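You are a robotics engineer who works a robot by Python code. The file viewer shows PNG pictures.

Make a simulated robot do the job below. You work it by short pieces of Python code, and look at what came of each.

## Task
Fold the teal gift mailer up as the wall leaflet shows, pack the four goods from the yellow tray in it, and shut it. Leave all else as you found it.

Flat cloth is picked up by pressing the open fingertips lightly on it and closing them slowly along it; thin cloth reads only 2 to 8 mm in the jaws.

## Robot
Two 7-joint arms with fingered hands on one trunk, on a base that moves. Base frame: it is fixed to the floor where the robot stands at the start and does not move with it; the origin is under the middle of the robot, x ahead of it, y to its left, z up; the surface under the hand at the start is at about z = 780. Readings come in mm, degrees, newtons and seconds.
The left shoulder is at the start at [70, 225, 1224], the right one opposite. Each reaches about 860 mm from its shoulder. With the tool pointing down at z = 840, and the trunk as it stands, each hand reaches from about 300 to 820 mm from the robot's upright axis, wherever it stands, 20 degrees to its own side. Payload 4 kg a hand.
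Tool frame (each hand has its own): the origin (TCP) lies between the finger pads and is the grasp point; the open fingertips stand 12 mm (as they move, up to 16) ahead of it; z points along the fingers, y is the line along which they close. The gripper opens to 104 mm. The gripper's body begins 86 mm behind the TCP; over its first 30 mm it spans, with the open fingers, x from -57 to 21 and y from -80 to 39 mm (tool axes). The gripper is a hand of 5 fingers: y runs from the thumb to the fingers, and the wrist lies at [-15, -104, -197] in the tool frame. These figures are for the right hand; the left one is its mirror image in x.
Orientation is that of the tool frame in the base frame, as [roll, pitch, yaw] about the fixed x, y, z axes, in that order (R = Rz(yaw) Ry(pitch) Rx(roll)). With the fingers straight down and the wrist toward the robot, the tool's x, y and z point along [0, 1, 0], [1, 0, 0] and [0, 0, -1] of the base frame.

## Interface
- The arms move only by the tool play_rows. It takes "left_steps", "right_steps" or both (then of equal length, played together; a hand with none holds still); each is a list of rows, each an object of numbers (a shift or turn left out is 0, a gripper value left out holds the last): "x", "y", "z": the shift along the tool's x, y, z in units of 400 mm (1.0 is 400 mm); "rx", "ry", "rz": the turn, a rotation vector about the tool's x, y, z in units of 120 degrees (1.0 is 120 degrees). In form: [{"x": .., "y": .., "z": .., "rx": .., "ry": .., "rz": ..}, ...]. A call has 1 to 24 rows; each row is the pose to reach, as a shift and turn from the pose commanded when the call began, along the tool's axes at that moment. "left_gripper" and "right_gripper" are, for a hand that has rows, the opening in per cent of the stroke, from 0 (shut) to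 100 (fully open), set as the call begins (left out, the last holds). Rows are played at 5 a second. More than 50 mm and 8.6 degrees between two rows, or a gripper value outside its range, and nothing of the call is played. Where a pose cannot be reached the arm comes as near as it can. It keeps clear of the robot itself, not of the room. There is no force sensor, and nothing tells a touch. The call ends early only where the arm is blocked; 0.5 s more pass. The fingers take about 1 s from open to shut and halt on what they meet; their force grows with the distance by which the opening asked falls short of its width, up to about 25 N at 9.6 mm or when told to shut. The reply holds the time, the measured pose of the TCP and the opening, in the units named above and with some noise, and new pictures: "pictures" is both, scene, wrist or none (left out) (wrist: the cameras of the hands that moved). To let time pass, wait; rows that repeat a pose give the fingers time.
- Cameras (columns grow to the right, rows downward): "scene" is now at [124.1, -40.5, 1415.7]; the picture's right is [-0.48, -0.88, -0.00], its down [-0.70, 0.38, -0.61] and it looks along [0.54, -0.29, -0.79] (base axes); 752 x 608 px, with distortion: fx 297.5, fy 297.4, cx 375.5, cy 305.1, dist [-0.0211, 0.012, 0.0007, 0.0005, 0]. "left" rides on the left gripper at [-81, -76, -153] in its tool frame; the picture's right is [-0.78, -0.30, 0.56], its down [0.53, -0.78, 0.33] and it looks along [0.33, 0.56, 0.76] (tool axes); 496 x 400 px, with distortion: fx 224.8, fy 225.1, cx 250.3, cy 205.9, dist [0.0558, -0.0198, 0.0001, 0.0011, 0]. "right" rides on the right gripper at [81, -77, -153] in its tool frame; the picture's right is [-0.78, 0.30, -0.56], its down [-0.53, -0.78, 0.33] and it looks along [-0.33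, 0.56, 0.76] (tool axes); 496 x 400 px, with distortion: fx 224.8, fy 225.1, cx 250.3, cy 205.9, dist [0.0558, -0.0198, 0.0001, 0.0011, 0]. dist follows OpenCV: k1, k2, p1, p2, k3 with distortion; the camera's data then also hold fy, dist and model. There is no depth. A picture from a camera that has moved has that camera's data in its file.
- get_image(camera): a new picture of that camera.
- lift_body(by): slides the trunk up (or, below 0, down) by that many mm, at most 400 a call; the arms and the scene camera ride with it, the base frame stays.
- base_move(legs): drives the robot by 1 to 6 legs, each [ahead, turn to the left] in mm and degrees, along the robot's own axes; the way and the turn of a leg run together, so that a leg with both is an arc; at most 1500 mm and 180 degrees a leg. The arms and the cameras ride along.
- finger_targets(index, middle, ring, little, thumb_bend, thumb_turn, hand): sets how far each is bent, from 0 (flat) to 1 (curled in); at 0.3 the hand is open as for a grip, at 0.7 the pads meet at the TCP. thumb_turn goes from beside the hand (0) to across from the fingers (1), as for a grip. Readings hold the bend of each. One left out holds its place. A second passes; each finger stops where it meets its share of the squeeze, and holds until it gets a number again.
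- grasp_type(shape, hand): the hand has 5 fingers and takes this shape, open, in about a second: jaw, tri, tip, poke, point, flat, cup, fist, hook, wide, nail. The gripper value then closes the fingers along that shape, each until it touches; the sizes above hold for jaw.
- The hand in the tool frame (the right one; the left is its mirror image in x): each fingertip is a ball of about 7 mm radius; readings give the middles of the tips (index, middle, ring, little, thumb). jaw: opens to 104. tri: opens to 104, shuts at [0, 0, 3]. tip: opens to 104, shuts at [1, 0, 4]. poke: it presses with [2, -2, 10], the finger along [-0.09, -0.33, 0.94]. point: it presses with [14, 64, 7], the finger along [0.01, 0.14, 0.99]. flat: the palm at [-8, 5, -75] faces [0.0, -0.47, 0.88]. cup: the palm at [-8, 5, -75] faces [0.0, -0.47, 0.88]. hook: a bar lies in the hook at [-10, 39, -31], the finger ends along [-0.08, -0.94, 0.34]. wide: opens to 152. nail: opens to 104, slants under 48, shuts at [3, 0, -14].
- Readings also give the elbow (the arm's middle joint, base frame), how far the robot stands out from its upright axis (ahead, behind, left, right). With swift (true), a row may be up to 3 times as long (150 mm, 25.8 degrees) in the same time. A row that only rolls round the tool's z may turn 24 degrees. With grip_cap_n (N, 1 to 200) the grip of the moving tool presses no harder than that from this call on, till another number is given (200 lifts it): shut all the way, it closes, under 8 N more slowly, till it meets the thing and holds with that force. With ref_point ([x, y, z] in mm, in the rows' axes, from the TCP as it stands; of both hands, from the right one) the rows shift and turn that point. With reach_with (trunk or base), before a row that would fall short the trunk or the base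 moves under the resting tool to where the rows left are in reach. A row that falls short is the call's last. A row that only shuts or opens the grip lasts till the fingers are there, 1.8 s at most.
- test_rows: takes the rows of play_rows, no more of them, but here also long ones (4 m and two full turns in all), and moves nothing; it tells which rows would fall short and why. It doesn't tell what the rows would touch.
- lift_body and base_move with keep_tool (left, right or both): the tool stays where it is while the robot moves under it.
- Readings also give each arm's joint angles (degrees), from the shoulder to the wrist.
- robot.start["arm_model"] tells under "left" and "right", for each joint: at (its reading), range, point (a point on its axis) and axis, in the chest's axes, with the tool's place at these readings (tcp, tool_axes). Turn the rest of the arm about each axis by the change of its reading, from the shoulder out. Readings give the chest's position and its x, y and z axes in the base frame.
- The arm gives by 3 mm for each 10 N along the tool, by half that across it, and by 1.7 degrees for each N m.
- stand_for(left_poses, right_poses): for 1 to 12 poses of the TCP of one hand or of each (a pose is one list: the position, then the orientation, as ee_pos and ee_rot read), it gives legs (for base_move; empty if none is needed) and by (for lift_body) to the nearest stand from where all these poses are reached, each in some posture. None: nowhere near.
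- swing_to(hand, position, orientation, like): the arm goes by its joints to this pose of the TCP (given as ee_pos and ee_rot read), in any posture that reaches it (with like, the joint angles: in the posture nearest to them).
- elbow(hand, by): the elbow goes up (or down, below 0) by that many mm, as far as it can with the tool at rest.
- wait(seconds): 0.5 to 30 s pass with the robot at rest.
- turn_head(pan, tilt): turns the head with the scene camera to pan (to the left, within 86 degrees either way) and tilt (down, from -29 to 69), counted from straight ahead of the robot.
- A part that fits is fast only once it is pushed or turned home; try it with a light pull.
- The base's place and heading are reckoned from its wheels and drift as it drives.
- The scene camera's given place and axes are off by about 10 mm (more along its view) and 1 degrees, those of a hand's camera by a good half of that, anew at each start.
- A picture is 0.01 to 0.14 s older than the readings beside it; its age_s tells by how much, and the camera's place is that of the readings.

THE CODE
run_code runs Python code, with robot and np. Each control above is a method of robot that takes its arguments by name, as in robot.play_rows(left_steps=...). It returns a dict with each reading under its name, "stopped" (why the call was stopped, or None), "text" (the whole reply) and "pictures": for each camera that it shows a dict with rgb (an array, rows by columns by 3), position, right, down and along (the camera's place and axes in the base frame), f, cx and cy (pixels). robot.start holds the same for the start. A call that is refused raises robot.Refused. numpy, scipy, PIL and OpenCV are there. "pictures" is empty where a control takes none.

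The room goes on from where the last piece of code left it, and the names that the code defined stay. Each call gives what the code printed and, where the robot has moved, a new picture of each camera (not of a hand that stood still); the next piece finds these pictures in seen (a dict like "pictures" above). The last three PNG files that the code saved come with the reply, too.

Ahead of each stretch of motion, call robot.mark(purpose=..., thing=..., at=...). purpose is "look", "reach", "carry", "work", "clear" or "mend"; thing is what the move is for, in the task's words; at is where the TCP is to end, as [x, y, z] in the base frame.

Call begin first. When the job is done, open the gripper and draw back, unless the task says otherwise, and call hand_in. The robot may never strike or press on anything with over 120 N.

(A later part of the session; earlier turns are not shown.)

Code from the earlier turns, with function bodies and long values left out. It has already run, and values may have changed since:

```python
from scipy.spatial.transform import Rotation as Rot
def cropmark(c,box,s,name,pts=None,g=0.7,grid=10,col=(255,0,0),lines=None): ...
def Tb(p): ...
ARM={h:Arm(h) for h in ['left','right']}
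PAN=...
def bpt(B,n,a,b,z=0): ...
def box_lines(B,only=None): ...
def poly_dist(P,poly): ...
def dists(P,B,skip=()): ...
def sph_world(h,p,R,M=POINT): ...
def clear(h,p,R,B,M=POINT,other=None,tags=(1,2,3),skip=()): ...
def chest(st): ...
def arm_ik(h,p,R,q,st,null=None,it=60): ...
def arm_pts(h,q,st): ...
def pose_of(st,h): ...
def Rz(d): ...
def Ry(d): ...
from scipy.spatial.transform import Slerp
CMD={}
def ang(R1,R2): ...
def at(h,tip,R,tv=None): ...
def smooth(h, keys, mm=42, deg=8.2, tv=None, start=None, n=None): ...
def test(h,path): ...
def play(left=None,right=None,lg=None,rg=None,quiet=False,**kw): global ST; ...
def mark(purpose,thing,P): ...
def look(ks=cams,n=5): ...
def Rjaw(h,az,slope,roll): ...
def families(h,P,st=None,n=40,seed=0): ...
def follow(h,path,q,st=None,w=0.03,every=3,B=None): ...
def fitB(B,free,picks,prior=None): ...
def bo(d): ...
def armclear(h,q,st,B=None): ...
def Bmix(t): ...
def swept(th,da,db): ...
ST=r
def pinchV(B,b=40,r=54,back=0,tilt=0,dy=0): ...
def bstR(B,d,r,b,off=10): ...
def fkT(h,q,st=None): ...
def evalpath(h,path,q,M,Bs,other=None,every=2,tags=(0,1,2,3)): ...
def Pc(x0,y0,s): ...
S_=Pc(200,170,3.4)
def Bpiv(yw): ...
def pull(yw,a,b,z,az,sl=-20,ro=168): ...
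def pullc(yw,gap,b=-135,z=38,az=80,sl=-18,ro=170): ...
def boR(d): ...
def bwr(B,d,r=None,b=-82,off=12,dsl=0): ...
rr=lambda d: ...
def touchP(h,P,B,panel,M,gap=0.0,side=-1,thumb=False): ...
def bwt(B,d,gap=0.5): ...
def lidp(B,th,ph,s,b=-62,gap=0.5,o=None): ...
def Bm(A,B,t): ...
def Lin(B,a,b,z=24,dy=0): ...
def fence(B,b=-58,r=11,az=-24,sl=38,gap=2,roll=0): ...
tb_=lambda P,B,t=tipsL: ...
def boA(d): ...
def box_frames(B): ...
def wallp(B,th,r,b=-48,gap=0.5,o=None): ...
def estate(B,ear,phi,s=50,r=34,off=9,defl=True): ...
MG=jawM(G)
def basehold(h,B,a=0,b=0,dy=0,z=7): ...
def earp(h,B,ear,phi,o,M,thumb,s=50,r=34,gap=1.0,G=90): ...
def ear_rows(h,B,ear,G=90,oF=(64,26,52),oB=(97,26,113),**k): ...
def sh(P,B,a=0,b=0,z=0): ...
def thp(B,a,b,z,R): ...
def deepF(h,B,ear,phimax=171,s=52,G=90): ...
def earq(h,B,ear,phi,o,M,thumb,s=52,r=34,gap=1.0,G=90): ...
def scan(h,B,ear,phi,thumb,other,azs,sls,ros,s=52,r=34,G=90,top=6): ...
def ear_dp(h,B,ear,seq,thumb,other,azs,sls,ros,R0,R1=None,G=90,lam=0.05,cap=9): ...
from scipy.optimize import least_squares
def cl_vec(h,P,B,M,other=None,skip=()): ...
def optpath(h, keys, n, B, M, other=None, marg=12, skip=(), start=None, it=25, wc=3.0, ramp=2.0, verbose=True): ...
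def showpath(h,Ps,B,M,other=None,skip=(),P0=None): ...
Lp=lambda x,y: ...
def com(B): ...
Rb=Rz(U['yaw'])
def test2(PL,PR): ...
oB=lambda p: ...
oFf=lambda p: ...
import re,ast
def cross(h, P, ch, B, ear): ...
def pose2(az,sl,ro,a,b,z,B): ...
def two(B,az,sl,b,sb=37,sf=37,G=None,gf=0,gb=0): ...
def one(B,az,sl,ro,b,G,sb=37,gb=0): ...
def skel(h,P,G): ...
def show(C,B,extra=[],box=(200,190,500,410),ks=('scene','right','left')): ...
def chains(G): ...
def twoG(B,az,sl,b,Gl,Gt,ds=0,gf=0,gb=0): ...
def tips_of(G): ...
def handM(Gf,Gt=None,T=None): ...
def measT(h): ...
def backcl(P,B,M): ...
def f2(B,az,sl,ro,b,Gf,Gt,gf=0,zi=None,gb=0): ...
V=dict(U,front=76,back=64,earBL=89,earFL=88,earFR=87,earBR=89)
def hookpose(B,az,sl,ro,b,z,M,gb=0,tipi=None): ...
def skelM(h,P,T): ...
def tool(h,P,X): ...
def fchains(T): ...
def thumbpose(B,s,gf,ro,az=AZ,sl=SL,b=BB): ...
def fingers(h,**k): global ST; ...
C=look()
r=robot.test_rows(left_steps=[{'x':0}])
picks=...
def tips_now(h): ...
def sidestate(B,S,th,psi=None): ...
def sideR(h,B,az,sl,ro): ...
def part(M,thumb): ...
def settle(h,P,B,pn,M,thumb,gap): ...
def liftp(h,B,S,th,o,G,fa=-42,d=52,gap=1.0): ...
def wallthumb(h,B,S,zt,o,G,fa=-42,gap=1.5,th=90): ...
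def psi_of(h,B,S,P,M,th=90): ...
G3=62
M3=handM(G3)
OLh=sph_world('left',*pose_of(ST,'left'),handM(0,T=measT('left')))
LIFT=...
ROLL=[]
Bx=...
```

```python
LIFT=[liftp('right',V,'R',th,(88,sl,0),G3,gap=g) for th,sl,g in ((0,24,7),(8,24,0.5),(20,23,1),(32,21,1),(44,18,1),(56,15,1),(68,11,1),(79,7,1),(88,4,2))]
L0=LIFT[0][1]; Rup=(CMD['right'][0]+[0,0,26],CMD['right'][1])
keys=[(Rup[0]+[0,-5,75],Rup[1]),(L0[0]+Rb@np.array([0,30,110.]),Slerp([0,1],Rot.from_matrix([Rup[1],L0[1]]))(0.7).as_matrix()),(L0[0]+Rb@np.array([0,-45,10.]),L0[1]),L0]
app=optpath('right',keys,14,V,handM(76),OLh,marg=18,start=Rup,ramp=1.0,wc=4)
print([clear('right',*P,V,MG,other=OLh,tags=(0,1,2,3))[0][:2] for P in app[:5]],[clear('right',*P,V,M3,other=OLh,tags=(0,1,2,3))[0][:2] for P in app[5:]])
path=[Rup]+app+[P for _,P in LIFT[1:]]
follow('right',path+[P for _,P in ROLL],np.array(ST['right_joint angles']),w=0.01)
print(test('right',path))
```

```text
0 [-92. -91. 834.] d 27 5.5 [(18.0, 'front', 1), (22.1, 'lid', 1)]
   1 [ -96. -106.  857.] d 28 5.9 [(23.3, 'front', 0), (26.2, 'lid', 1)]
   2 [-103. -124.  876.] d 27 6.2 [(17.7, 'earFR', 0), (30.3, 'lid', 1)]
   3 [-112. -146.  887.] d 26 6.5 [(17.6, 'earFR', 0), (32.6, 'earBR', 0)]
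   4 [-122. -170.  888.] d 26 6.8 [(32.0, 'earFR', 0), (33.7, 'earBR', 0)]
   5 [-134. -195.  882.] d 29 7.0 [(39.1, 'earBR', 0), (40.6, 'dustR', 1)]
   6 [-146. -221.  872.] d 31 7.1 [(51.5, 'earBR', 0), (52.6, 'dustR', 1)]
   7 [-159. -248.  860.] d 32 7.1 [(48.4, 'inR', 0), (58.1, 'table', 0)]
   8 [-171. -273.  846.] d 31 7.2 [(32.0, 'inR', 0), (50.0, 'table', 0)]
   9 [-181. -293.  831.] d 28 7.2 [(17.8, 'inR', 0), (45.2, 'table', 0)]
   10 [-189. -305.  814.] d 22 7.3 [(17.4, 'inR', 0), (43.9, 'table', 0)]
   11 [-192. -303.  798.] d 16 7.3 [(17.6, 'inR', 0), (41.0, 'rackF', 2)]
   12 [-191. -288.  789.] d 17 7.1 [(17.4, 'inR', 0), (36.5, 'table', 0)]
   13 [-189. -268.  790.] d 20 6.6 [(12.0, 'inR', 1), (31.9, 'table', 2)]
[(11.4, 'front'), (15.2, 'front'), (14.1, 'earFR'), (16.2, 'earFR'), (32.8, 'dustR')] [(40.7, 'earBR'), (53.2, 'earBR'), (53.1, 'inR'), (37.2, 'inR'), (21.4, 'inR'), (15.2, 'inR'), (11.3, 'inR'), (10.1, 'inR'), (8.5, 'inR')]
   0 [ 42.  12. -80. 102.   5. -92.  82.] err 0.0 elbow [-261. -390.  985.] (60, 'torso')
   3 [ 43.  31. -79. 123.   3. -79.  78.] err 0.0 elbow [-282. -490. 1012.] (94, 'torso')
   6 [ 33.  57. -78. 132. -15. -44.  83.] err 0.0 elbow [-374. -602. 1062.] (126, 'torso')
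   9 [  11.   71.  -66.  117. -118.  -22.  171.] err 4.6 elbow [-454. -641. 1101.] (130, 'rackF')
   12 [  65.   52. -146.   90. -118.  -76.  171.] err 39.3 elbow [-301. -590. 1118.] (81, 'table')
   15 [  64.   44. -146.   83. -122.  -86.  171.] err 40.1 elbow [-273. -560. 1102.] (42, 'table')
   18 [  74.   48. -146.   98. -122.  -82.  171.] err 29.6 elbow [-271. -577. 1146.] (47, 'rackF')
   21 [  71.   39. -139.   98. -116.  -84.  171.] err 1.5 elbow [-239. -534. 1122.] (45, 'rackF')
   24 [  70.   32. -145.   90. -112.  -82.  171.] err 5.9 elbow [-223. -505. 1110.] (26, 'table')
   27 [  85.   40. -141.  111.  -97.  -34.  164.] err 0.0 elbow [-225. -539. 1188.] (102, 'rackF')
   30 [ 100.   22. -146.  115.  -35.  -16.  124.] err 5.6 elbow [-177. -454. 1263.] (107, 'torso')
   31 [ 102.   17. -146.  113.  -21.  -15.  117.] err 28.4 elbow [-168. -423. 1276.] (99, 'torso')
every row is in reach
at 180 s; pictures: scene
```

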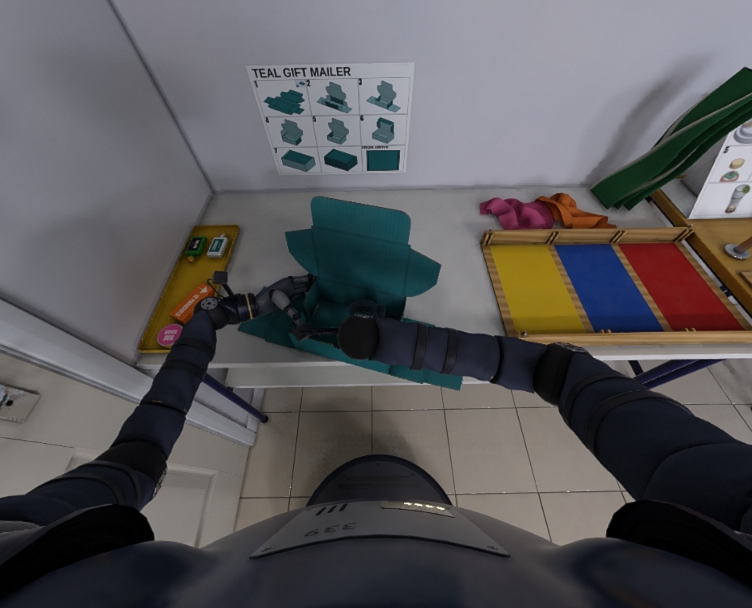

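```python
def fkP(h,q,st=None):
    c,Rc=chest(ST if st is None else st); p,R,_,_=ARM[h].fk(q); return (Rc@p+c,Rc@R)
q0=np.array(ST['right_joint angles']); qa,_=follow('right',[Rup]+app[:3],q0,w=0.01,every=0)
Pb=(L0[0]+Rb@np.array([0,-42,14.]),L0[1])
qb,e=arm_ik('right',*Pb,np.array([0,45,-40,80,-5,65,40.]),ST,it=80); print(qa.round(),qb.round(),e)
n=10; J=[qa+(qb-qa)*t for t in np.arange(1,n+1)/n]; JP=[fkP('right',q) for q in J]
showpath('right',JP,V,handM(66),OLh,P0=app[2])
```

```text
[ 43.  31. -79. 123.   3. -79.  78.] [ -2.  50. -41.  78.  -7.  73.  39.] 0.04004314970061101
   0 [ -87. -112.  860.] d 25 8.0 [(16.7, 'lid', 1), (21.7, 'dustR', 1)]
   1 [ -74. -108.  847.] d 19 7.8 [(2.1, 'lid', 1), (4.4, 'back', 0)]
   2 [ -66. -113.  835.] d 15 7.8 [(-8.9, 'lid', 1), (-8.1, 'back', 0)]
   3 [ -64. -124.  824.] d 16 7.8 [(-10.0, 'lid', 1), (-9.1, 'dustR', 1)]
   4 [ -68. -143.  814.] d 21 7.8 [(-9.0, 'dustR', 1), (-9.0, 'lid', 1)]
   5 [ -80. -167.  807.] d 28 7.9 [(-8.1, 'earBR', 1), (-4.6, 'outR', 0)]
   6 [ -99. -196.  801.] d 36 7.9 [(-11.1, 'table', 0), (-8.4, 'outR', 0)]
   7 [-126. -230.  798.] d 43 8.0 [(-16.1, 'table', 0), (-10.0, 'inR', 1)]
   8 [-160. -268.  799.] d 51 8.0 [(-4.6, 'inR', 1), (7.6, 'table', 0)]
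   9 [-201. -308.  804.] d 58 8.0 [(15.3, 'inR', 0), (38.0, 'rackF', 2)]
at 180 s; pictures: none, as the robot has not moved
```

```python
def wristblend(h,qa,qb,pos,ts=None):
    out=[];Q=[]; q=qa.copy(); ts=np.arange(1,len(pos)+1)/len(pos) if ts is None else ts
    for t,p in zip(ts,pos):
        qq=qa+(qb-qa)*t
        def f(x):
            y=qq.copy(); y[[0,1,3]]=x; return fkP(h,y)[0]-p
        qq[[0,1,3]]=least_squares(f,q[[0,1,3]]).x; q=qq; Q.append(qq); out.append(fkP(h,qq))
    return out,Q
qe,e=arm_ik('right',*app[11],qb,ST,it=80)
JP,JQ=wristblend('right',qa,qe,[P[0] for P in app[3:12]])
showpath('right',JP,V,handM(66),OLh,P0=app[2]); print(np.round(JQ))
path=[Rup]+app[:3]+JP+app[12:]+[P for _,P in LIFT[1:]]
for w in (0,0.03): follow('right',path+[P for _,P in ROLL],q0,w=w,every=4)
```

```text
0 [-112. -146.  887.] d 26 9.5 [(19.3, 'earFR', 0), (29.9, 'earBR', 0)]
   1 [-122. -170.  888.] d 26 7.7 [(32.6, 'earFR', 0), (32.8, 'earBR', 0)]
   2 [-134. -195.  882.] d 29 7.1 [(37.9, 'earBR', 0), (40.0, 'dustR', 1)]
   3 [-146. -221.  872.] d 31 7.1 [(50.3, 'earBR', 0), (51.0, 'dustR', 1)]
   4 [-159. -248.  860.] d 32 7.1 [(54.2, 'inR', 0), (61.2, 'table', 0)]
   5 [-171. -273.  846.] d 31 6.9 [(38.8, 'inR', 0), (52.1, 'table', 0)]
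   6 [-181. -293.  831.] d 28 6.9 [(24.9, 'inR', 0), (45.3, 'table', 0)]
   7 [-189. -305.  814.] d 22 7.8 [(19.4, 'inR', 0), (41.9, 'table', 0)]
   8 [-192. -303.  798.] d 16 10.8 [(13.0, 'inR', 0), (38.5, 'table', 0)]
[[ 38.  41. -74. 128.   2. -65.  74.]
 [ 32.  49. -70. 130.   2. -50.  70.]
 [ 25.  57. -65. 130.   1. -35.  65.]
 [ 19.  63. -61. 128.   0. -20.  61.]
 [ 12.  68. -56. 124.  -0.  -6.  57.]
 [  6.  70. -52. 118.  -1.   9.  53.]
 [ -0.  69. -47. 110.  -2.  24.  48.]
 [ -5.  64. -43. 101.  -2.  38.  44.]
 [ -8.  54. -38.  89.  -3.  53.  40.]]
   0 [ 42.  12. -80. 102.   5. -91.  82.] err 0.0 elbow [-261. -390.  985.] (61, 'torso')
   4 [ 42.  42. -79. 128.   2. -65.  78.] err 0.0 elbow [-307. -542. 1035.] (110, 'torso')
   8 [ 19.  69. -65. 124. -29.  -7.  87.] err 0.0 elbow [-433. -638. 1099.] (136, 'torso')
   12 [-18.  42. -16.  89. -27.  57.  57.] err 0.0 elbow [-543. -552.  981.] (87, 'table')
   16 [-11.  39. -19.  89. -27.  67.  56.] err 0.0 elbow [-518. -538.  965.] (56, 'table')
   20 [ -7.  32. -21. 100. -25.  58.  60.] err 0.0 elbow [-502. -503.  939.] (42, 'rackF')
   24 [ -2.  28. -28.  90. -31.  59.  58.] err 0.0 elbow [-476. -482.  927.] (26, 'table')
   28 [  53.   51.  -93.  114. -104.    9.  157.] err 0.0 elbow [-306. -581. 1090.] (126, 'torso')
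   31 [  39.   37.  -69.  113. -125.   53.  171.] err 2.4 elbow [-306. -523. 1017.] (102, 'torso')
   0 [ 42.  12. -80. 102.   5. -92.  82.] err 0.0 elbow [-262. -390.  984.] (60, 'torso')
   4 [ 40.  41. -77. 128.   2. -65.  76.] err 0.0 elbow [-314. -540. 1027.] (108, 'torso')
   8 [ 17.  69. -63. 124. -22.  -6.  80.] err 0.0 elbow [-437. -637. 1096.] (135, 'torso')
   12 [-16.  45. -21.  89. -21.  55.  53.] err 0.0 elbow [-534. -565.  991.] (87, 'table')
   16 [ -9.  43. -25.  89. -21.  65.  52.] err 0.0 elbow [-507. -554.  977.] (56, 'table')
   20 [ -5.  37. -27. 100. -18.  56.  54.] err 0.0 elbow [-489. -524.  952.] (42, 'rackF')
   24 [  1.  32. -35.  90. -23.  57.  52.] err 0.0 elbow [-462. -502.  939.] (26, 'table')
   28 [  70.   48. -113.  114.  -55.   -3.  115.] err 0.0 elbow [-269. -572. 1136.] (129, 'torso')
   31 [ 100.   19. -146.  113.  -11.  -14.  104.] err 0.0 elbow [-171. -436. 1266.] (102, 'torso')
at 180 s; pictures: none, as the robot has not moved
```

```python
def sideR(h,B,sl,tilt,ro=0): return Rjaw(h,B['yaw']+(90 if h=='right' else -90),sl,ro)@Ry(-tilt if h=='right' else tilt)
print((Rb.T@sideR('right',V,0,30)).round(2),(Rb.T@sideR('left',V,0,30)).round(2))
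def mkroll(h,B,S,tilt,G,fas=(-38,-15)):
    out=[]; M=handM(G); sch=((74,10,2.5),(64,17,2.5),(62,28,2),(62,40,2),(62,52,2),(61,63,2),(58,73,2),(52,81,2.5),(45,87,3.5))
    for k,(zt,sl,g) in enumerate(sch):
        P=wallthumb(h,B,S,zt,(sl,tilt),G,fa=np.interp(k,[0,3],fas),gap=g); ps=psi_of(h,B,S,P,M); out.append((sidestate(B,S,90,ps[0]),P,ps))
    return out
for tilt in (25,35,45):
    LIFT=[liftp('right',V,'R',th,(sl,tilt),G3,gap=g) for th,sl,g in ((0,24,7),(8,24,0.5),(20,23,1),(32,21,1),(44,18,1),(56,15,1),(68,11,1),(79,7,1),(88,4,2))]
    ROLL=mkroll('right',V,'R',tilt,G3)
    print('tilt',tilt,[r[2] for r in ROLL],clear('right',*ROLL[-1][1],ROLL[-1][0],M3,tags=(0,1,2,3),skip=('inR','outR'))[:2])
    qs,e=arm_ik('right',*LIFT[0][1],np.array([-10,45,-25,85,-10,55,50.]),ST,it=80)
    pp=smooth('right',[x[1] for x in LIFT[1:]+ROLL],start=LIFT[0][1],deg=4)
    for w in (0,0.02): follow('right',pp,qs,w=w,every=7)
```

```text
[[-0.87  0.    0.5 ]
 [ 0.5   0.    0.87]
 [ 0.    1.    0.  ]] [[ 0.87  0.    0.5 ]
 [ 0.5   0.   -0.87]
 [ 0.    1.    0.  ]]
tilt 25 [(np.float64(13.0), 50, 4), (np.float64(26.0), 38, 4), (np.float64(44.0), 35, 4), (np.float64(63.0), 35, 4), (np.float64(80.0), 36, 4), (np.float64(97.0), 38, 4), (np.float64(113.0), 42, 4), (np.float64(128.0), 46, 4), (np.float64(140.0), 53, 4)] [(6.5, 'earFR', 0), (13.8, 'rimR', 1)]
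   0 [-22.  36. -19.  93. -14.  55.  26.] err 0.0 elbow [-569. -524.  966.] (82, 'torso')
   7 [-14.  22. -26.  99. -13.  48.  26.] err 0.0 elbow [-542. -451.  920.] (50, 'torso')
   14 [ -7.  35. -35. 109. -23.  20.  33.] err 0.0 elbow [-501. -517.  948.] (79, 'torso')
   21 [ 32.  50. -77. 121. -14. -21.  38.] err 0.0 elbow [-359. -576. 1034.] (116, 'torso')
   28 [ 56.  39. -97. 120.  14. -49.  22.] err 0.0 elbow [-262. -529. 1072.] (113, 'torso')
   0 [-22.  36. -19.  93. -14.  55.  26.] err 0.0 elbow [-568. -524.  966.] (83, 'torso')
   7 [-14.  23. -27.  99. -11.  48.  25.] err 0.0 elbow [-539. -456.  921.] (52, 'torso')
   14 [ -6.  36. -36. 109. -20.  19.  30.] err 0.0 elbow [-498. -520.  950.] (81, 'torso')
   21 [ 31.  49. -75. 121. -11. -20.  34.] err 0.0 elbow [-364. -575. 1029.] (115, 'torso')
   28 [ 50.  39. -90. 120.  16. -50.  16.] err 0.0 elbow [-278. -530. 1053.] (110, 'torso')
tilt 35 [(np.float64(13.0), 50, 4), (np.float64(27.0), 38, 4), (np.float64(45.0), 35, 4), (np.float64(64.0), 35, 4), (np.float64(81.0), 37, 4), (np.float64(98.0), 39, 4), (np.float64(114.0), 42, 4), (np.float64(129.0), 47, 4), (np.float64(140.0), 53, 4)] [(6.5, 'earFR', 0), (11.5, 'front', 1)]
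   0 [-27.  30. -15.  95. -13.  53.  17.] err 0.0 elbow [-598. -494.  958.] (69, 'torso')
   7 [-20.  16. -23. 101. -12.  46.  17.] err 0.0 elbow [-573. -418.  916.] (35, 'torso')
   14 [-14.  28. -29. 110. -22.  18.  19.] err 0.0 elbow [-541. -479.  932.] (63, 'torso')
   21 [ 12.  43. -59. 122. -17. -24.  20.] err 0.0 elbow [-423. -549.  979.] (98, 'torso')
   28 [ 31.  36. -75. 122.   2. -56.   3.] err 0.0 elbow [-336. -517.  990.] (94, 'torso')
   0 [-27.  30. -15.  95. -13.  53.  17.] err 0.0 elbow [-598. -495.  958.] (69, 'torso')
   7 [-19.  17. -24. 101. -10.  46.  15.] err 0.0 elbow [-570. -424.  917.] (38, 'torso')
   14 [-14.  29. -31. 110. -18.  18.  15.] err 0.0 elbow [-537. -485.  934.] (65, 'torso')
   21 [ 10.  42. -57. 122. -14. -23.  15.] err 0.0 elbow [-431. -545.  973.] (95, 'torso')
   28 [ 28.  35. -71. 122.   3. -56.  -0.] err 0.0 elbow [-349. -513.  979.] (91, 'torso')
tilt 45 [(np.float64(14.0), 49, 4), (np.float64(27.0), 38, 4), (np.float64(46.0), 35, 4), (np.float64(65.0), 35, 4), (np.float64(82.0), 37, 4), (np.float64(98.0), 39, 4), (np.float64(114.0), 42, 4), (np.float64(129.0), 47, 4), (np.float64(140.0), 54, 4)] [(1.3, 'front', 1), (6.5, 'earFR', 0)]
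   0 [-31.  22. -11.  95. -13.  53.   8.] err 0.0 elbow [-623. -456.  949.] (52, 'torso')
   7 [-24.   8. -20. 102. -13.  46.   7.] err 0.0 elbow [-599. -376.  917.] (-1, 'torso')
   14 [-21.  18. -24. 110. -23.  20.   6.] err 0.0 elbow [-578. -428.  921.] (40, 'torso')
   21 [ -4.  33. -46. 121. -24. -21.   5.] err 0.0 elbow [-492. -502.  938.] (71, 'torso')
   28 [ 13.  30. -61. 122. -12. -54. -11.] err 0.0 elbow [-411. -488.  939.] (72, 'torso')
   0 [-31.  23. -11.  95. -13.  53.   8.] err 0.0 elbow [-622. -456.  950.] (52, 'torso')
   7 [-23.  10. -22. 102.  -9.  45.   4.] err 0.0 elbow [-595. -385.  917.] (4, 'torso')
   14 [-20.  20. -26. 110. -16.  19.   0.] err 0.0 elbow [-572. -438.  923.] (44, 'torso')
   21 [ -6.  31. -43. 121. -18. -20.  -3.] err 0.0 elbow [-502. -493.  934.] (67, 'torso')
   28 [  9.  28. -57. 122. -11. -53. -16.] err 0.0 elbow [-428. -478.  931.] (66, 'torso')
at 180 s; pictures: none, as the robot has not moved
```

```python
TILT=28
LIFT=[liftp('right',V,'R',th,(sl,TILT),G3,fa=-38,gap=g) for th,sl,g in ((0,24,7),(8,24,0.5),(20,23,1),(32,21,1),(44,18,1),(56,15,1),(68,11,1),(79,7,1),(88,4,2))]
ROLL=mkroll('right',V,'R',TILT,G3)
L0=LIFT[0][1]; Rup=(CMD['right'][0]+[0,0,28],CMD['right'][1])
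keys=[(Rup[0]+[0,-5,75],Rup[1]),(L0[0]+Rb@np.array([0,30,110.]),Slerp([0,1],Rot.from_matrix([Rup[1],L0[1]]))(0.7).as_matrix()),(L0[0]+Rb@np.array([0,-45,10.]),L0[1]),L0]
app=optpath('right',keys,13,V,[handM(g) for g in [88,80,72]+[62]*10],OLh,marg=19,start=Rup,ramp=1.0,wc=4,verbose=False)
qa,_=follow('right',[Rup]+app[:2],q0,w=0.01,every=0); qe,e=arm_ik('right',*app[11],np.array([-22,40,-22,93,-8,50,22.]),ST,it=80)
JP,JQ=wristblend('right',qa,qe,[P[0] for P in app[2:12]])
ap=app[:2]+JP+app[12:]
showpath('right',ap,V,[handM(g) for g in [90,88,80,72]+[62]*9],OLh,P0=Rup)
path=[Rup]+ap+[P for _,P in LIFT[1:]]
for w in (0,0.02): follow('right',path+[r[1] for r in ROLL],q0,w=w,every=5)
print(len(path),test('right',path))
print([clear('right',*P,b,M3,other=OLh,tags=(0,1,2,3),skip=('inR',))[0][:2] for b,P in LIFT])
```

```text
0 [-90. -89. 834.] d 25 5.3 [(17.4, 'front', 1), (17.7, 'back', 1)]
   1 [ -95. -103.  856.] d 26 5.8 [(20.4, 'front', 0), (23.2, 'lid', 1)]
   2 [-102. -119.  875.] d 26 11.5 [(18.4, 'earFR', 0), (27.9, 'front', 0)]
   3 [-111. -139.  887.] d 25 9.6 [(16.0, 'earFR', 0), (35.4, 'dustR', 1)]
   4 [-123. -165.  888.] d 29 8.2 [(28.8, 'earFR', 0), (35.1, 'earBR', 0)]
   5 [-137. -195.  881.] d 34 8.1 [(42.0, 'earBR', 0), (45.9, 'earFR', 0)]
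   6 [-152. -227.  870.] d 37 8.5 [(54.9, 'earFR', 0), (57.0, 'earBR', 0)]
   7 [-166. -258.  857.] d 37 8.5 [(50.9, 'inR', 0), (58.8, 'table', 0)]
   8 [-179. -286.  841.] d 35 7.7 [(34.7, 'inR', 0), (49.4, 'table', 0)]
   9 [-189. -306.  822.] d 29 6.6 [(27.6, 'inR', 0), (42.0, 'table', 0)]
   10 [-194. -311.  800.] d 23 9.9 [(22.9, 'inR', 0), (40.0, 'table', 0)]
   11 [-193. -297.  785.] d 20 16.2 [(17.1, 'inR', 0), (33.4, 'table', 0)]
   12 [-186. -268.  789.] d 30 6.4 [(8.5, 'inR', 1), (27.9, 'table', 0)]
   0 [ 42.  12. -80. 102.   5. -92.  82.] err 0.0 elbow [-260. -390.  986.] (61, 'torso')
   5 [ 41.  51. -83. 130.  -9. -48.  79.] err 0.0 elbow [-338. -582. 1058.] (121, 'torso')
   10 [-28.  43.  -4. 111. -57.  38.  73.] err 0.0 elbow [-583. -558. 1001.] (98, 'torso')
   15 [-27.  18.   2.  99. -40.  60.  46.] err 0.0 elbow [-610. -435.  935.] (43, 'torso')
   20 [-22.   6.  -8. 107. -40.  51.  48.] err 0.0 elbow [-589. -366.  912.] (12, 'torso')
   25 [-13.  26. -24. 112. -69.  21.  68.] err 0.0 elbow [-533. -473.  927.] (60, 'torso')
   30 [  66.   36. -110.  121.    6.  -50.   36.] err 0.0 elbow [-234. -518. 1106.] (115, 'torso')
   0 [ 42.  12. -80. 102.   5. -92.  82.] err 0.0 elbow [-261. -390.  985.] (60, 'torso')
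   5 [ 38.  51. -80. 130.  -8. -47.  77.] err 0.0 elbow [-345. -581. 1051.] (120, 'torso')
   10 [-28.  46.  -6. 111. -53.  36.  71.] err 0.0 elbow [-577. -569. 1009.] (102, 'torso')
   15 [-27.  21.  -1.  99. -37.  58.  43.] err 0.0 elbow [-608. -449.  940.] (49, 'torso')
   20 [-22.  10. -11. 107. -35.  49.  44.] err 0.0 elbow [-584. -388.  914.] (22, 'torso')
   25 [-10.  32. -31. 112. -55.  15.  58.] err 0.0 elbow [-515. -500.  939.] (72, 'torso')
   30 [  61.   37. -104.  121.    8.  -50.   30.] err 0.0 elbow [-248. -524. 1087.] (114, 'torso')
22 every row is in reach
[(27.9, 'table'), (29.2, 'table'), (42.8, 'table'), (45.4, 'rimR'), (45.3, 'rimR'), (45.3, 'rimR'), (44.8, 'rimR'), (39.9, 'rimR'), (34.4, 'rimR')]
at 180 s; pictures: scene
```

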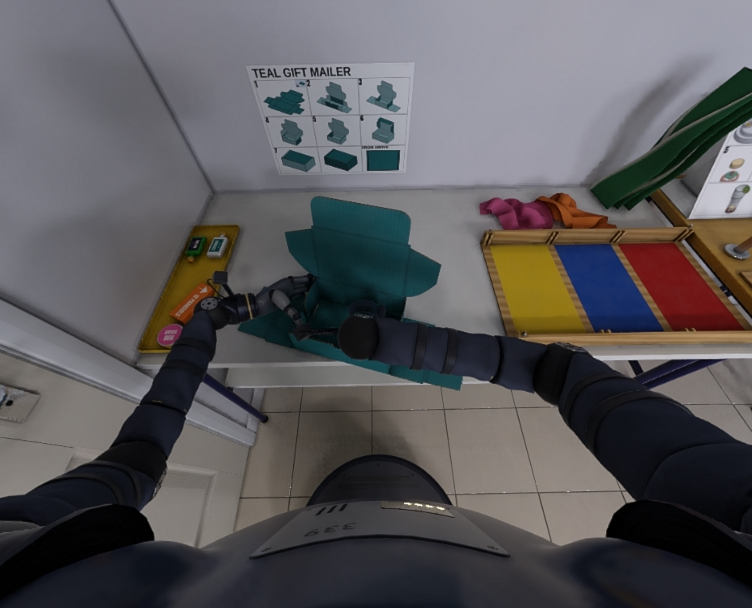

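```python
showpath('right',app,V,[handM(g) for g in [90,88,80,72]+[62]*9],OLh,P0=Rup)
fine=smooth('right',[Rup]+app,deg=3)
for w in (0,0.03): follow('right',fine,q0,w=w,every=5)
```

```text
0 [-90. -89. 834.] d 25 5.3 [(17.4, 'front', 1), (17.7, 'back', 1)]
   1 [ -95. -103.  856.] d 26 5.8 [(20.4, 'front', 0), (23.2, 'lid', 1)]
   2 [-102. -119.  875.] d 26 6.1 [(20.1, 'earFR', 0), (26.4, 'front', 0)]
   3 [-111. -139.  887.] d 25 6.4 [(15.6, 'earFR', 0), (33.1, 'front', 0)]
   4 [-123. -165.  888.] d 29 6.8 [(25.3, 'earFR', 0), (38.1, 'earBR', 0)]
   5 [-137. -195.  881.] d 34 7.0 [(44.5, 'earBR', 0), (50.9, 'earFR', 0)]
   6 [-152. -227.  870.] d 37 7.1 [(60.7, 'earBR', 0), (62.5, 'inR', 0)]
   7 [-166. -258.  857.] d 37 7.1 [(46.8, 'inR', 0), (56.6, 'table', 0)]
   8 [-179. -286.  841.] d 35 7.1 [(28.9, 'inR', 0), (48.4, 'table', 0)]
   9 [-189. -306.  822.] d 29 7.0 [(18.5, 'inR', 0), (43.3, 'table', 0)]
   10 [-194. -311.  800.] d 23 7.0 [(18.5, 'inR', 0), (41.7, 'table', 0)]
   11 [-193. -297.  785.] d 20 6.8 [(17.1, 'inR', 0), (33.5, 'table', 0)]
   12 [-186. -268.  789.] d 30 6.4 [(8.5, 'inR', 1), (27.9, 'table', 0)]
   0 [ 43.  13. -80. 102.   5. -92.  82.] err 0.0 elbow [-260. -390.  986.] (61, 'torso')
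   5 [ 44.  25. -83. 120.  -2. -87.  81.] err 0.0 elbow [-269. -460. 1005.] (85, 'torso')
   10 [ 41.  42. -88. 132. -18. -73.  83.] err 0.0 elbow [-315. -544. 1030.] (91, 'torso')
   15 [ 32.  61. -91. 131. -52. -51. 102.] err 0.0 elbow [-393. -615. 1073.] (94, 'torso')
   20 [ 25.  69. -94. 117. -98. -49. 139.] err 0.0 elbow [-431. -638. 1101.] (136, 'torso')
   25 [  24.   62.  -98.   95. -122.  -65.  157.] err 0.0 elbow [-419. -619. 1066.] (129, 'torso')
   29 [  25.   54.  -99.   86. -130.  -72.  159.] err 0.0 elbow [-398. -590. 1031.] (118, 'torso')
   0 [ 42.  12. -80. 102.   5. -92.  82.] err 0.0 elbow [-261. -390.  985.] (60, 'torso')
   5 [ 41.  25. -79. 120.  -4. -87.  78.] err 0.0 elbow [-280. -458.  993.] (81, 'torso')
   10 [ 33.  41. -79. 132. -19. -71.  77.] err 0.0 elbow [-341. -540. 1006.] (91, 'torso')
   15 [ 17.  60. -74. 131. -50. -45.  95.] err 0.0 elbow [-429. -612. 1052.] (94, 'torso')
   20 [   7.   69.  -73.  117. -103.  -42.  141.] err 0.0 elbow [-464. -636. 1087.] (133, 'torso')
   25 [  18.   62.  -90.   95. -126.  -63.  159.] err 0.0 elbow [-434. -619. 1062.] (128, 'torso')
   29 [  28.   53. -102.   86. -128.  -73.  158.] err 0.0 elbow [-391. -590. 1033.] (118, 'torso')
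at 180 s; pictures: none, as the robot has not moved
```

```python
best=None
for j3 in (-15,-25,-35):
  for pw in (0.9,1.0,1.15):
    qe,e=arm_ik('right',*app[-1],np.array([-22,36,j3,93,-14,55,26.]),ST,null=lambda x:np.eye(7)[2]*np.clip(j3-x[2],-8,8)*np.pi/180,it=80)
    JP,JQ=wristblend('right',qa,qe,[P[0] for P in app[2:]],ts=(np.arange(1,12)/11)**pw)
    A=[app[1]]+JP; an=[ang(a[1],b[1]) for a,b in zip(A[:-1],A[1:])]; sc=sum(x*x for x in an)
    if best is None or sc<best[0]: best=(sc,j3,pw,JP,np.round(an,1),JQ)
print(best[1:3],best[4]); JP=best[3]
ap=smooth('right',[Rup]+app[:2]+JP[:-1]+[L0],mm=40,deg=8.2,n=15)
showpath('right',ap,V,[handM(g) for g in [90,90,85,78,70]+[62]*10],OLh)
follow('right',smooth('right',ap,deg=3),q0,w=0.0,every=8)
```

```text
(-35, 1.0) [11.5  9.8  8.2  7.7  7.6  7.4  6.8  6.2  7.7 11.9 16.2]
   0 [-89. -77. 813.] d 28 0.0 [(14.5, 'front', 1), (17.1, 'back', 1)]
   1 [-93. -97. 846.] d 39 8.2 [(18.8, 'front', 0), (19.8, 'lid', 1)]
   2 [ -98. -110.  866.] d 25 7.9 [(23.6, 'front', 0), (24.6, 'earFR', 0)]
   3 [-104. -122.  878.] d 18 8.2 [(16.1, 'earFR', 0), (30.5, 'front', 0)]
   4 [-112. -140.  887.] d 22 8.2 [(17.1, 'earFR', 0), (36.3, 'dustR', 1)]
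   5 [-124. -167.  888.] d 30 8.2 [(32.4, 'earFR', 0), (35.7, 'earBR', 0)]
   6 [-139. -200.  880.] d 37 8.2 [(42.3, 'earBR', 0), (43.5, 'earFR', 0)]
   7 [-155. -235.  868.] d 40 8.2 [(57.4, 'earFR', 0), (60.5, 'earBR', 0)]
   8 [-170. -268.  852.] d 40 7.9 [(47.6, 'inR', 0), (57.7, 'table', 0)]
   9 [-185. -299.  831.] d 40 7.7 [(32.4, 'inR', 0), (47.3, 'table', 0)]
   10 [-193. -311.  805.] d 29 7.8 [(26.4, 'inR', 0), (40.9, 'table', 0)]
   11 [-193. -306.  789.] d 16 8.1 [(20.0, 'inR', 0), (32.4, 'table', 0)]
   12 [-192. -294.  785.] d 13 8.2 [(15.7, 'inR', 0), (31.2, 'table', 0)]
   13 [-189. -280.  786.] d 14 8.2 [(12.3, 'inR', 0), (32.1, 'table', 0)]
   14 [-186. -268.  789.] d 13 5.8 [(8.5, 'inR', 1), (27.9, 'table', 0)]
   0 [ 42.  13. -80. 102.   5. -92.  82.] err 0.0 elbow [-260. -390.  986.] (61, 'torso')
   8 [ 45.  33. -82. 124.   1. -74.  78.] err 0.0 elbow [-281. -501. 1021.] (98, 'torso')
   16 [ 42.  58. -85. 131.  -8. -38.  72.] err 0.0 elbow [-356. -607. 1084.] (130, 'torso')
   24 [-14.  66. -29. 120. -51.  12.  83.] err 0.0 elbow [-505. -632. 1080.] (131, 'torso')
   32 [-25.  36.  -8.  96. -38.  50.  46.] err 0.0 elbow [-582. -524.  971.] (82, 'torso')
   38 [-23.  22.  -6.  86. -31.  63.  34.] err 0.0 elbow [-586. -456.  933.] (52, 'torso')
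at 180 s; pictures: none, as the robot has not moved
```

```python
mark('reach','right side wall of the mailer',ap[-1])
play(right=ap,rg=46)
print(ST['right_fingertips'])
C=look()
show(C,V,skelM('right',pose_of(ST,'right'),measT('right')),box=(220,190,520,430))
```

```text
stopped: None t 184.8 chest z 1222.1
  right tcp [-186.1 -268.5  789.3] off [ 0.3 -0.2  0. ] 0.4 deg w 47.2 idx [-184.4 -250.2  814.7] thumb [-187.3 -278.5  760. ] elbow [-584. -464.  939.] 
     q [-23.0, 23.6, -7.6, 86.5, -29.4, 61.9, 32.6] bend [0.51, 0.52, 0.52, 0.52, 0.52, 1.0]
[[6.0, 30.5, 3.6], [-11.2, 31.5, 3.2], [-27.1, 31.4, 0.0], [-41.9, 33.2, -12.1], [-0.1, -30.8, 3.3]]
at 185 s; pictures: scene, right, left, s.png, r.png, l.png
```

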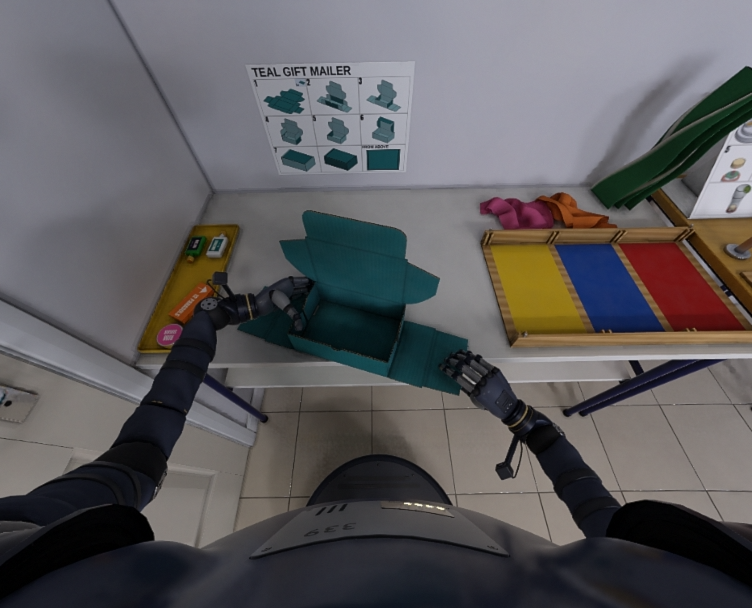

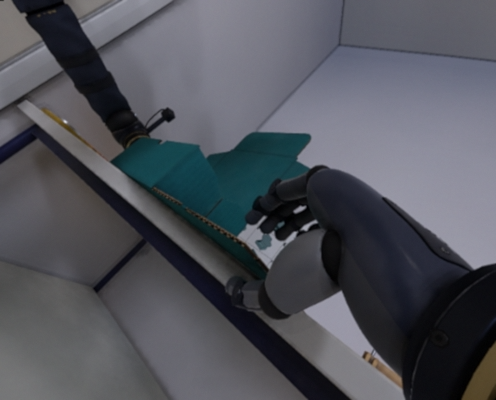

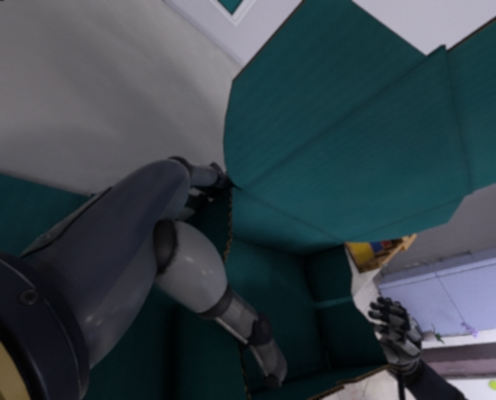

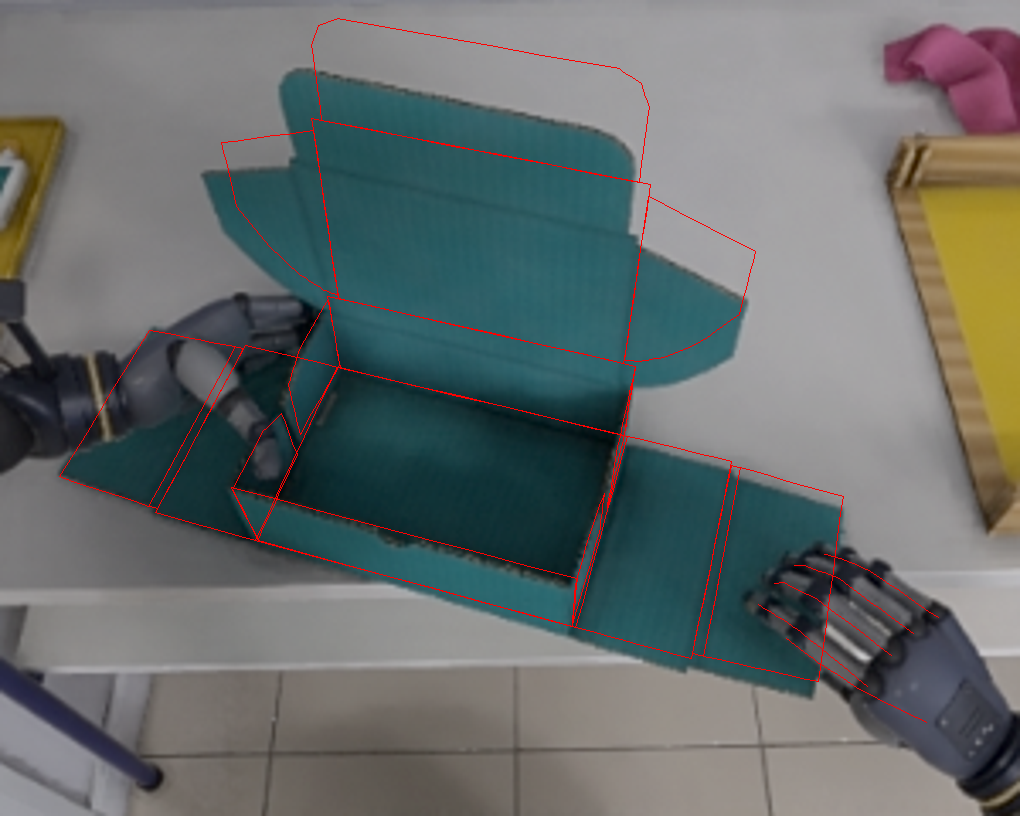

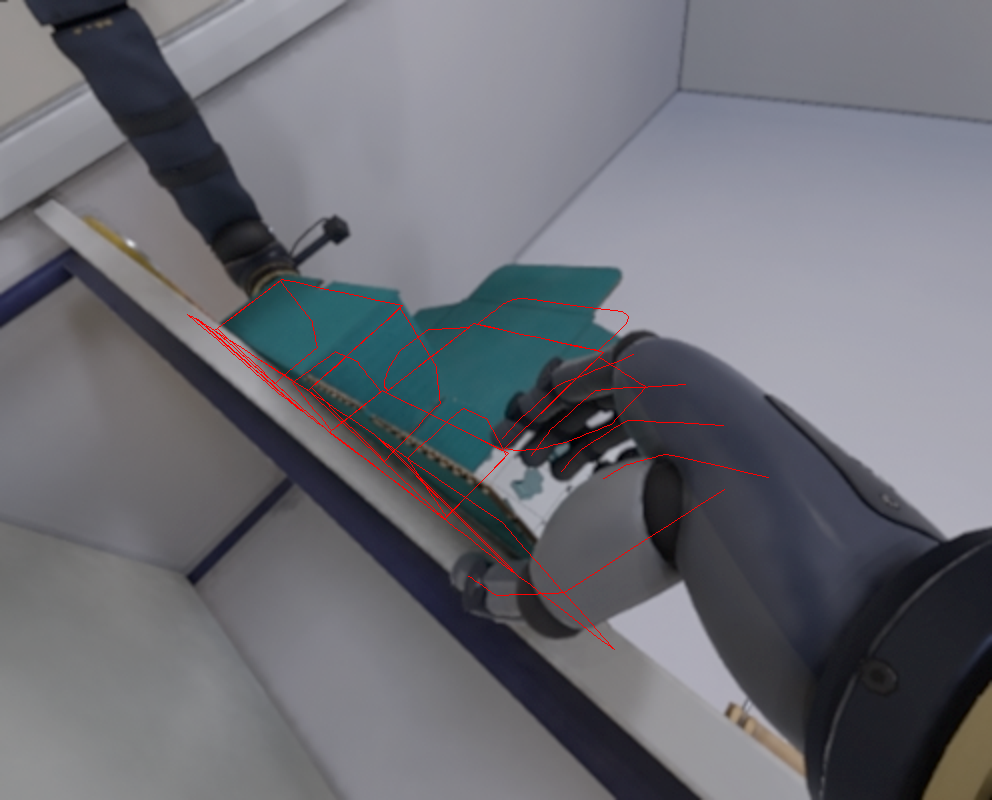

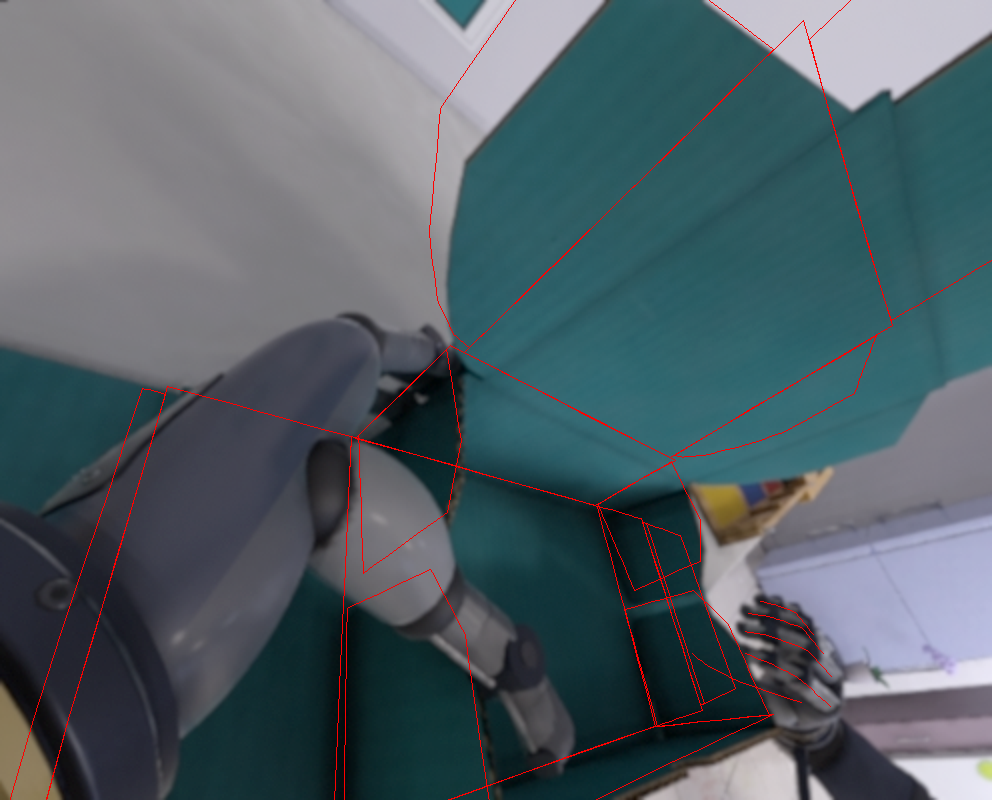

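```python
S4=Pc(220,190,3.4)
picks=[(C['scene'],'inR',(-67.5,-268.5),S4(812,698)),(C['scene'],'inR',(67.5,-268.5),S4(843,508)),(C['scene'],'outR',(-74.5,-189),S4(686,672)),(C['scene'],'outR',(74.5,-189),S4(735,469)),(C['scene'],'base',(-74.5,-113),S4(570,636)),(C['scene'],'base',(-74.5,113),S4(257,540)),
 (C['scene'],'inL',(-67.5,268.5),S4(59,474)),(C['scene'],'inL',(67.5,268.5),S4(151,327)),(C['scene'],'front',(-149,111),S4(233,487)),(C['scene'],'front',(-149,-111),S4(571,582)),(C['scene'],'lid',(296.5,102.5),S4(292,157)),(C['scene'],'lid',(296.5,-102.5),S4(637,235)),(C['scene'],'back',(149.7,-110.5),S4(630,390)),
 (C['right'],'front',(-149,-111),Lp(399,291)),(C['right'],'front',(-149,111),Lp(285,274)),(C['right'],'base',(-74.5,113),Lp(220,324)),(C['right'],'outR',(-74.5,-189),Lp(376,420)),(C['left'],'front',(-149,-111),Lp(778,727)),(C['left'],'lid',(296.5,102.5),Lp(889,90))]
Bn=fitB(V,['a','b','yaw','roll','dz','front','back','lid','outL'],picks,prior={'dz':3})
show(C,Bn,skelM('right',pose_of(ST,'right'),measT('right')),box=(220,190,520,430),ks=('scene','right'))
```

```text
{'a': -82.0, 'b': -53.8, 'yaw': -18.3, 'back': 99.5, 'front': 90.8, 'earFR': 89, 'earFL': 89, 'earBR': 87.5, 'lid': -12.4, 'earBL': 89, 'roll': -0.3, 'dz': 1.7, 'outL': 0.9} res [2.5 1.5 2.  0.3 1.6 0.4 1.  0.8 0.9 1.8 1.1 0.6 2.7 2.4 2.4 3.5 3.3 2.2 1.9]
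at 185 s; pictures: s.png, r.png
```

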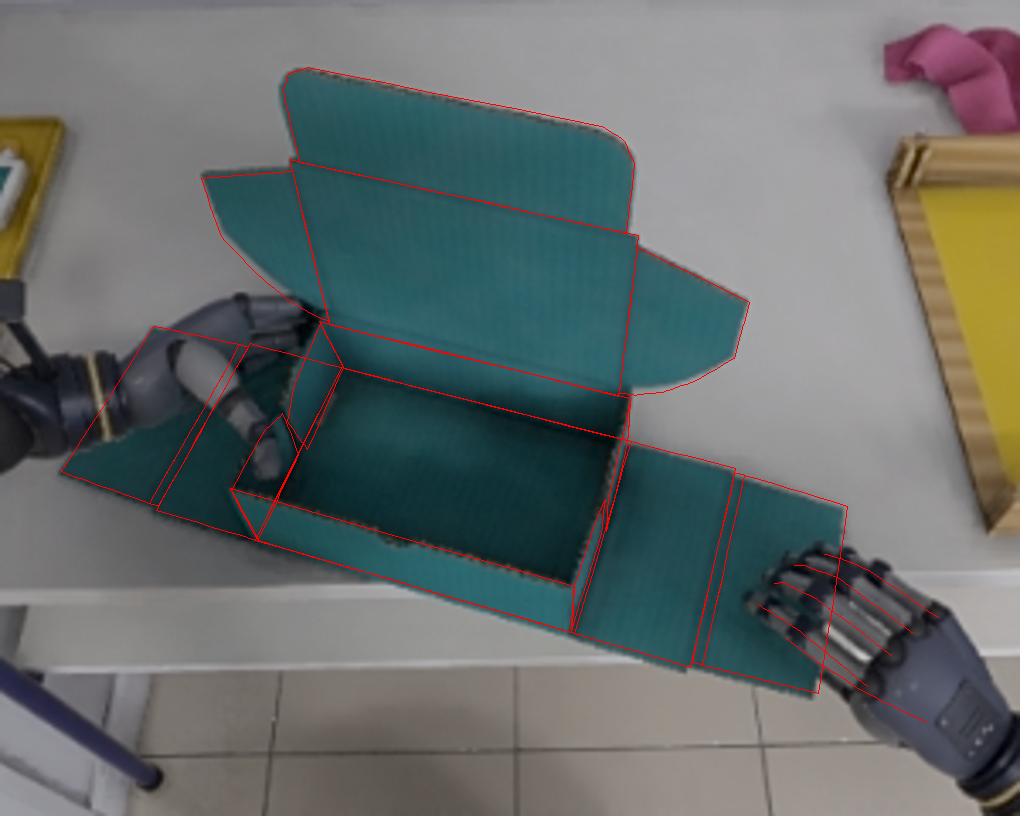

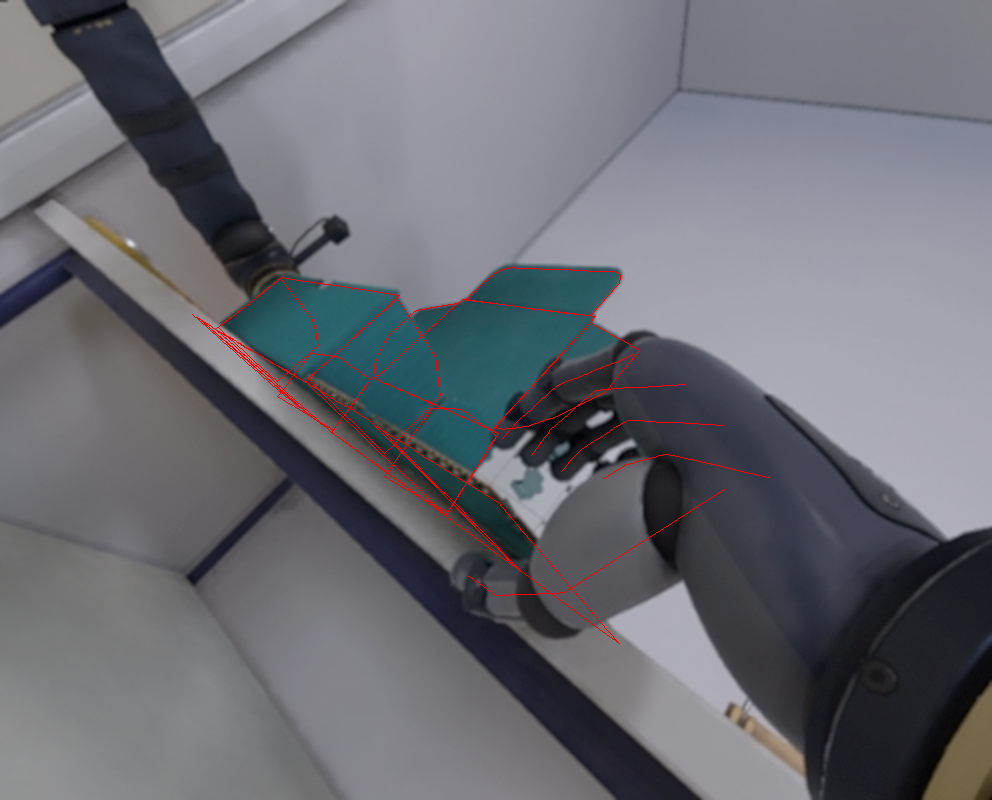

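```python
picks[16]=(C['right'],'inR',(-67.5,-268.5),Lp(488,487))
Bn=fitB(dict(V,back=91,lid=-1),['a','b','yaw','outR','front','lid'],picks)
V.update(a=Bn['a'],b=Bn['b'],yaw=Bn['yaw'],back=91,lid=Bn['lid'],front=91); Rb=Rz(V['yaw'])
LIFT=[liftp('right',V,'R',th,(sl,TILT),G3,fa=-36,gap=g) for th,sl,g in ((4,24,0.5),(13,23.5,0.5),(23,22.5,1),(34,21,1),(45,18,1),(56,15,1),(67,11,1),(78,7,1),(87,4,2))]
path=[P for _,P in LIFT]; print([(round(np.linalg.norm(a[0]-b[0])),round(ang(a[1],b[1]),1)) for a,b in zip([CMD['right']]+path,path)])
mark('work','right side wall of the mailer (raise it)',path[-1])
play(right=path)
C=look(); Bx=LIFT[-1][0]
show(C,Bx,skelM('right',pose_of(ST,'right'),measT('right')),box=(220,190,520,430))
```

```text
{'a': -83.3, 'b': -51.9, 'yaw': -18.9, 'back': 91, 'front': 92.7, 'earFR': 89, 'earFL': 89, 'earBR': 87.5, 'lid': -0.0, 'earBL': 89, 'outR': 1.7} res [0.9 1.3 0.1 1.3 0.6 1.3 0.9 1.1 1.  1.8 0.8 1.5 1.  3.7 3.4 4.3 1.3 1.  1.5]
[(21, np.float64(1.8)), (21, np.float64(0.5)), (23, np.float64(1.0)), (30, np.float64(1.5)), (32, np.float64(3.0)), (29, np.float64(3.0)), (29, np.float64(4.0)), (28, np.float64(4.0)), (22, np.float64(3.0))]
stopped: None t 187.0 chest z 1222.4
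  right tcp [-153.4 -139.2  945.3] off [-0.7 -0.1  0.3] 0.2 deg w 47.2 idx [-154.1 -130.3  975.3] thumb [-151.3 -140.3  913.8] elbow [-579. -392.  914.] 
     q [-20.5, 11.5, -17.8, 106.1, -24.9, 46.6, 32.7] bend [0.51, 0.52, 0.52, 0.52, 0.52, 1.0]
at 187 s; pictures: scene, right, s.png, r.png, l.png
```

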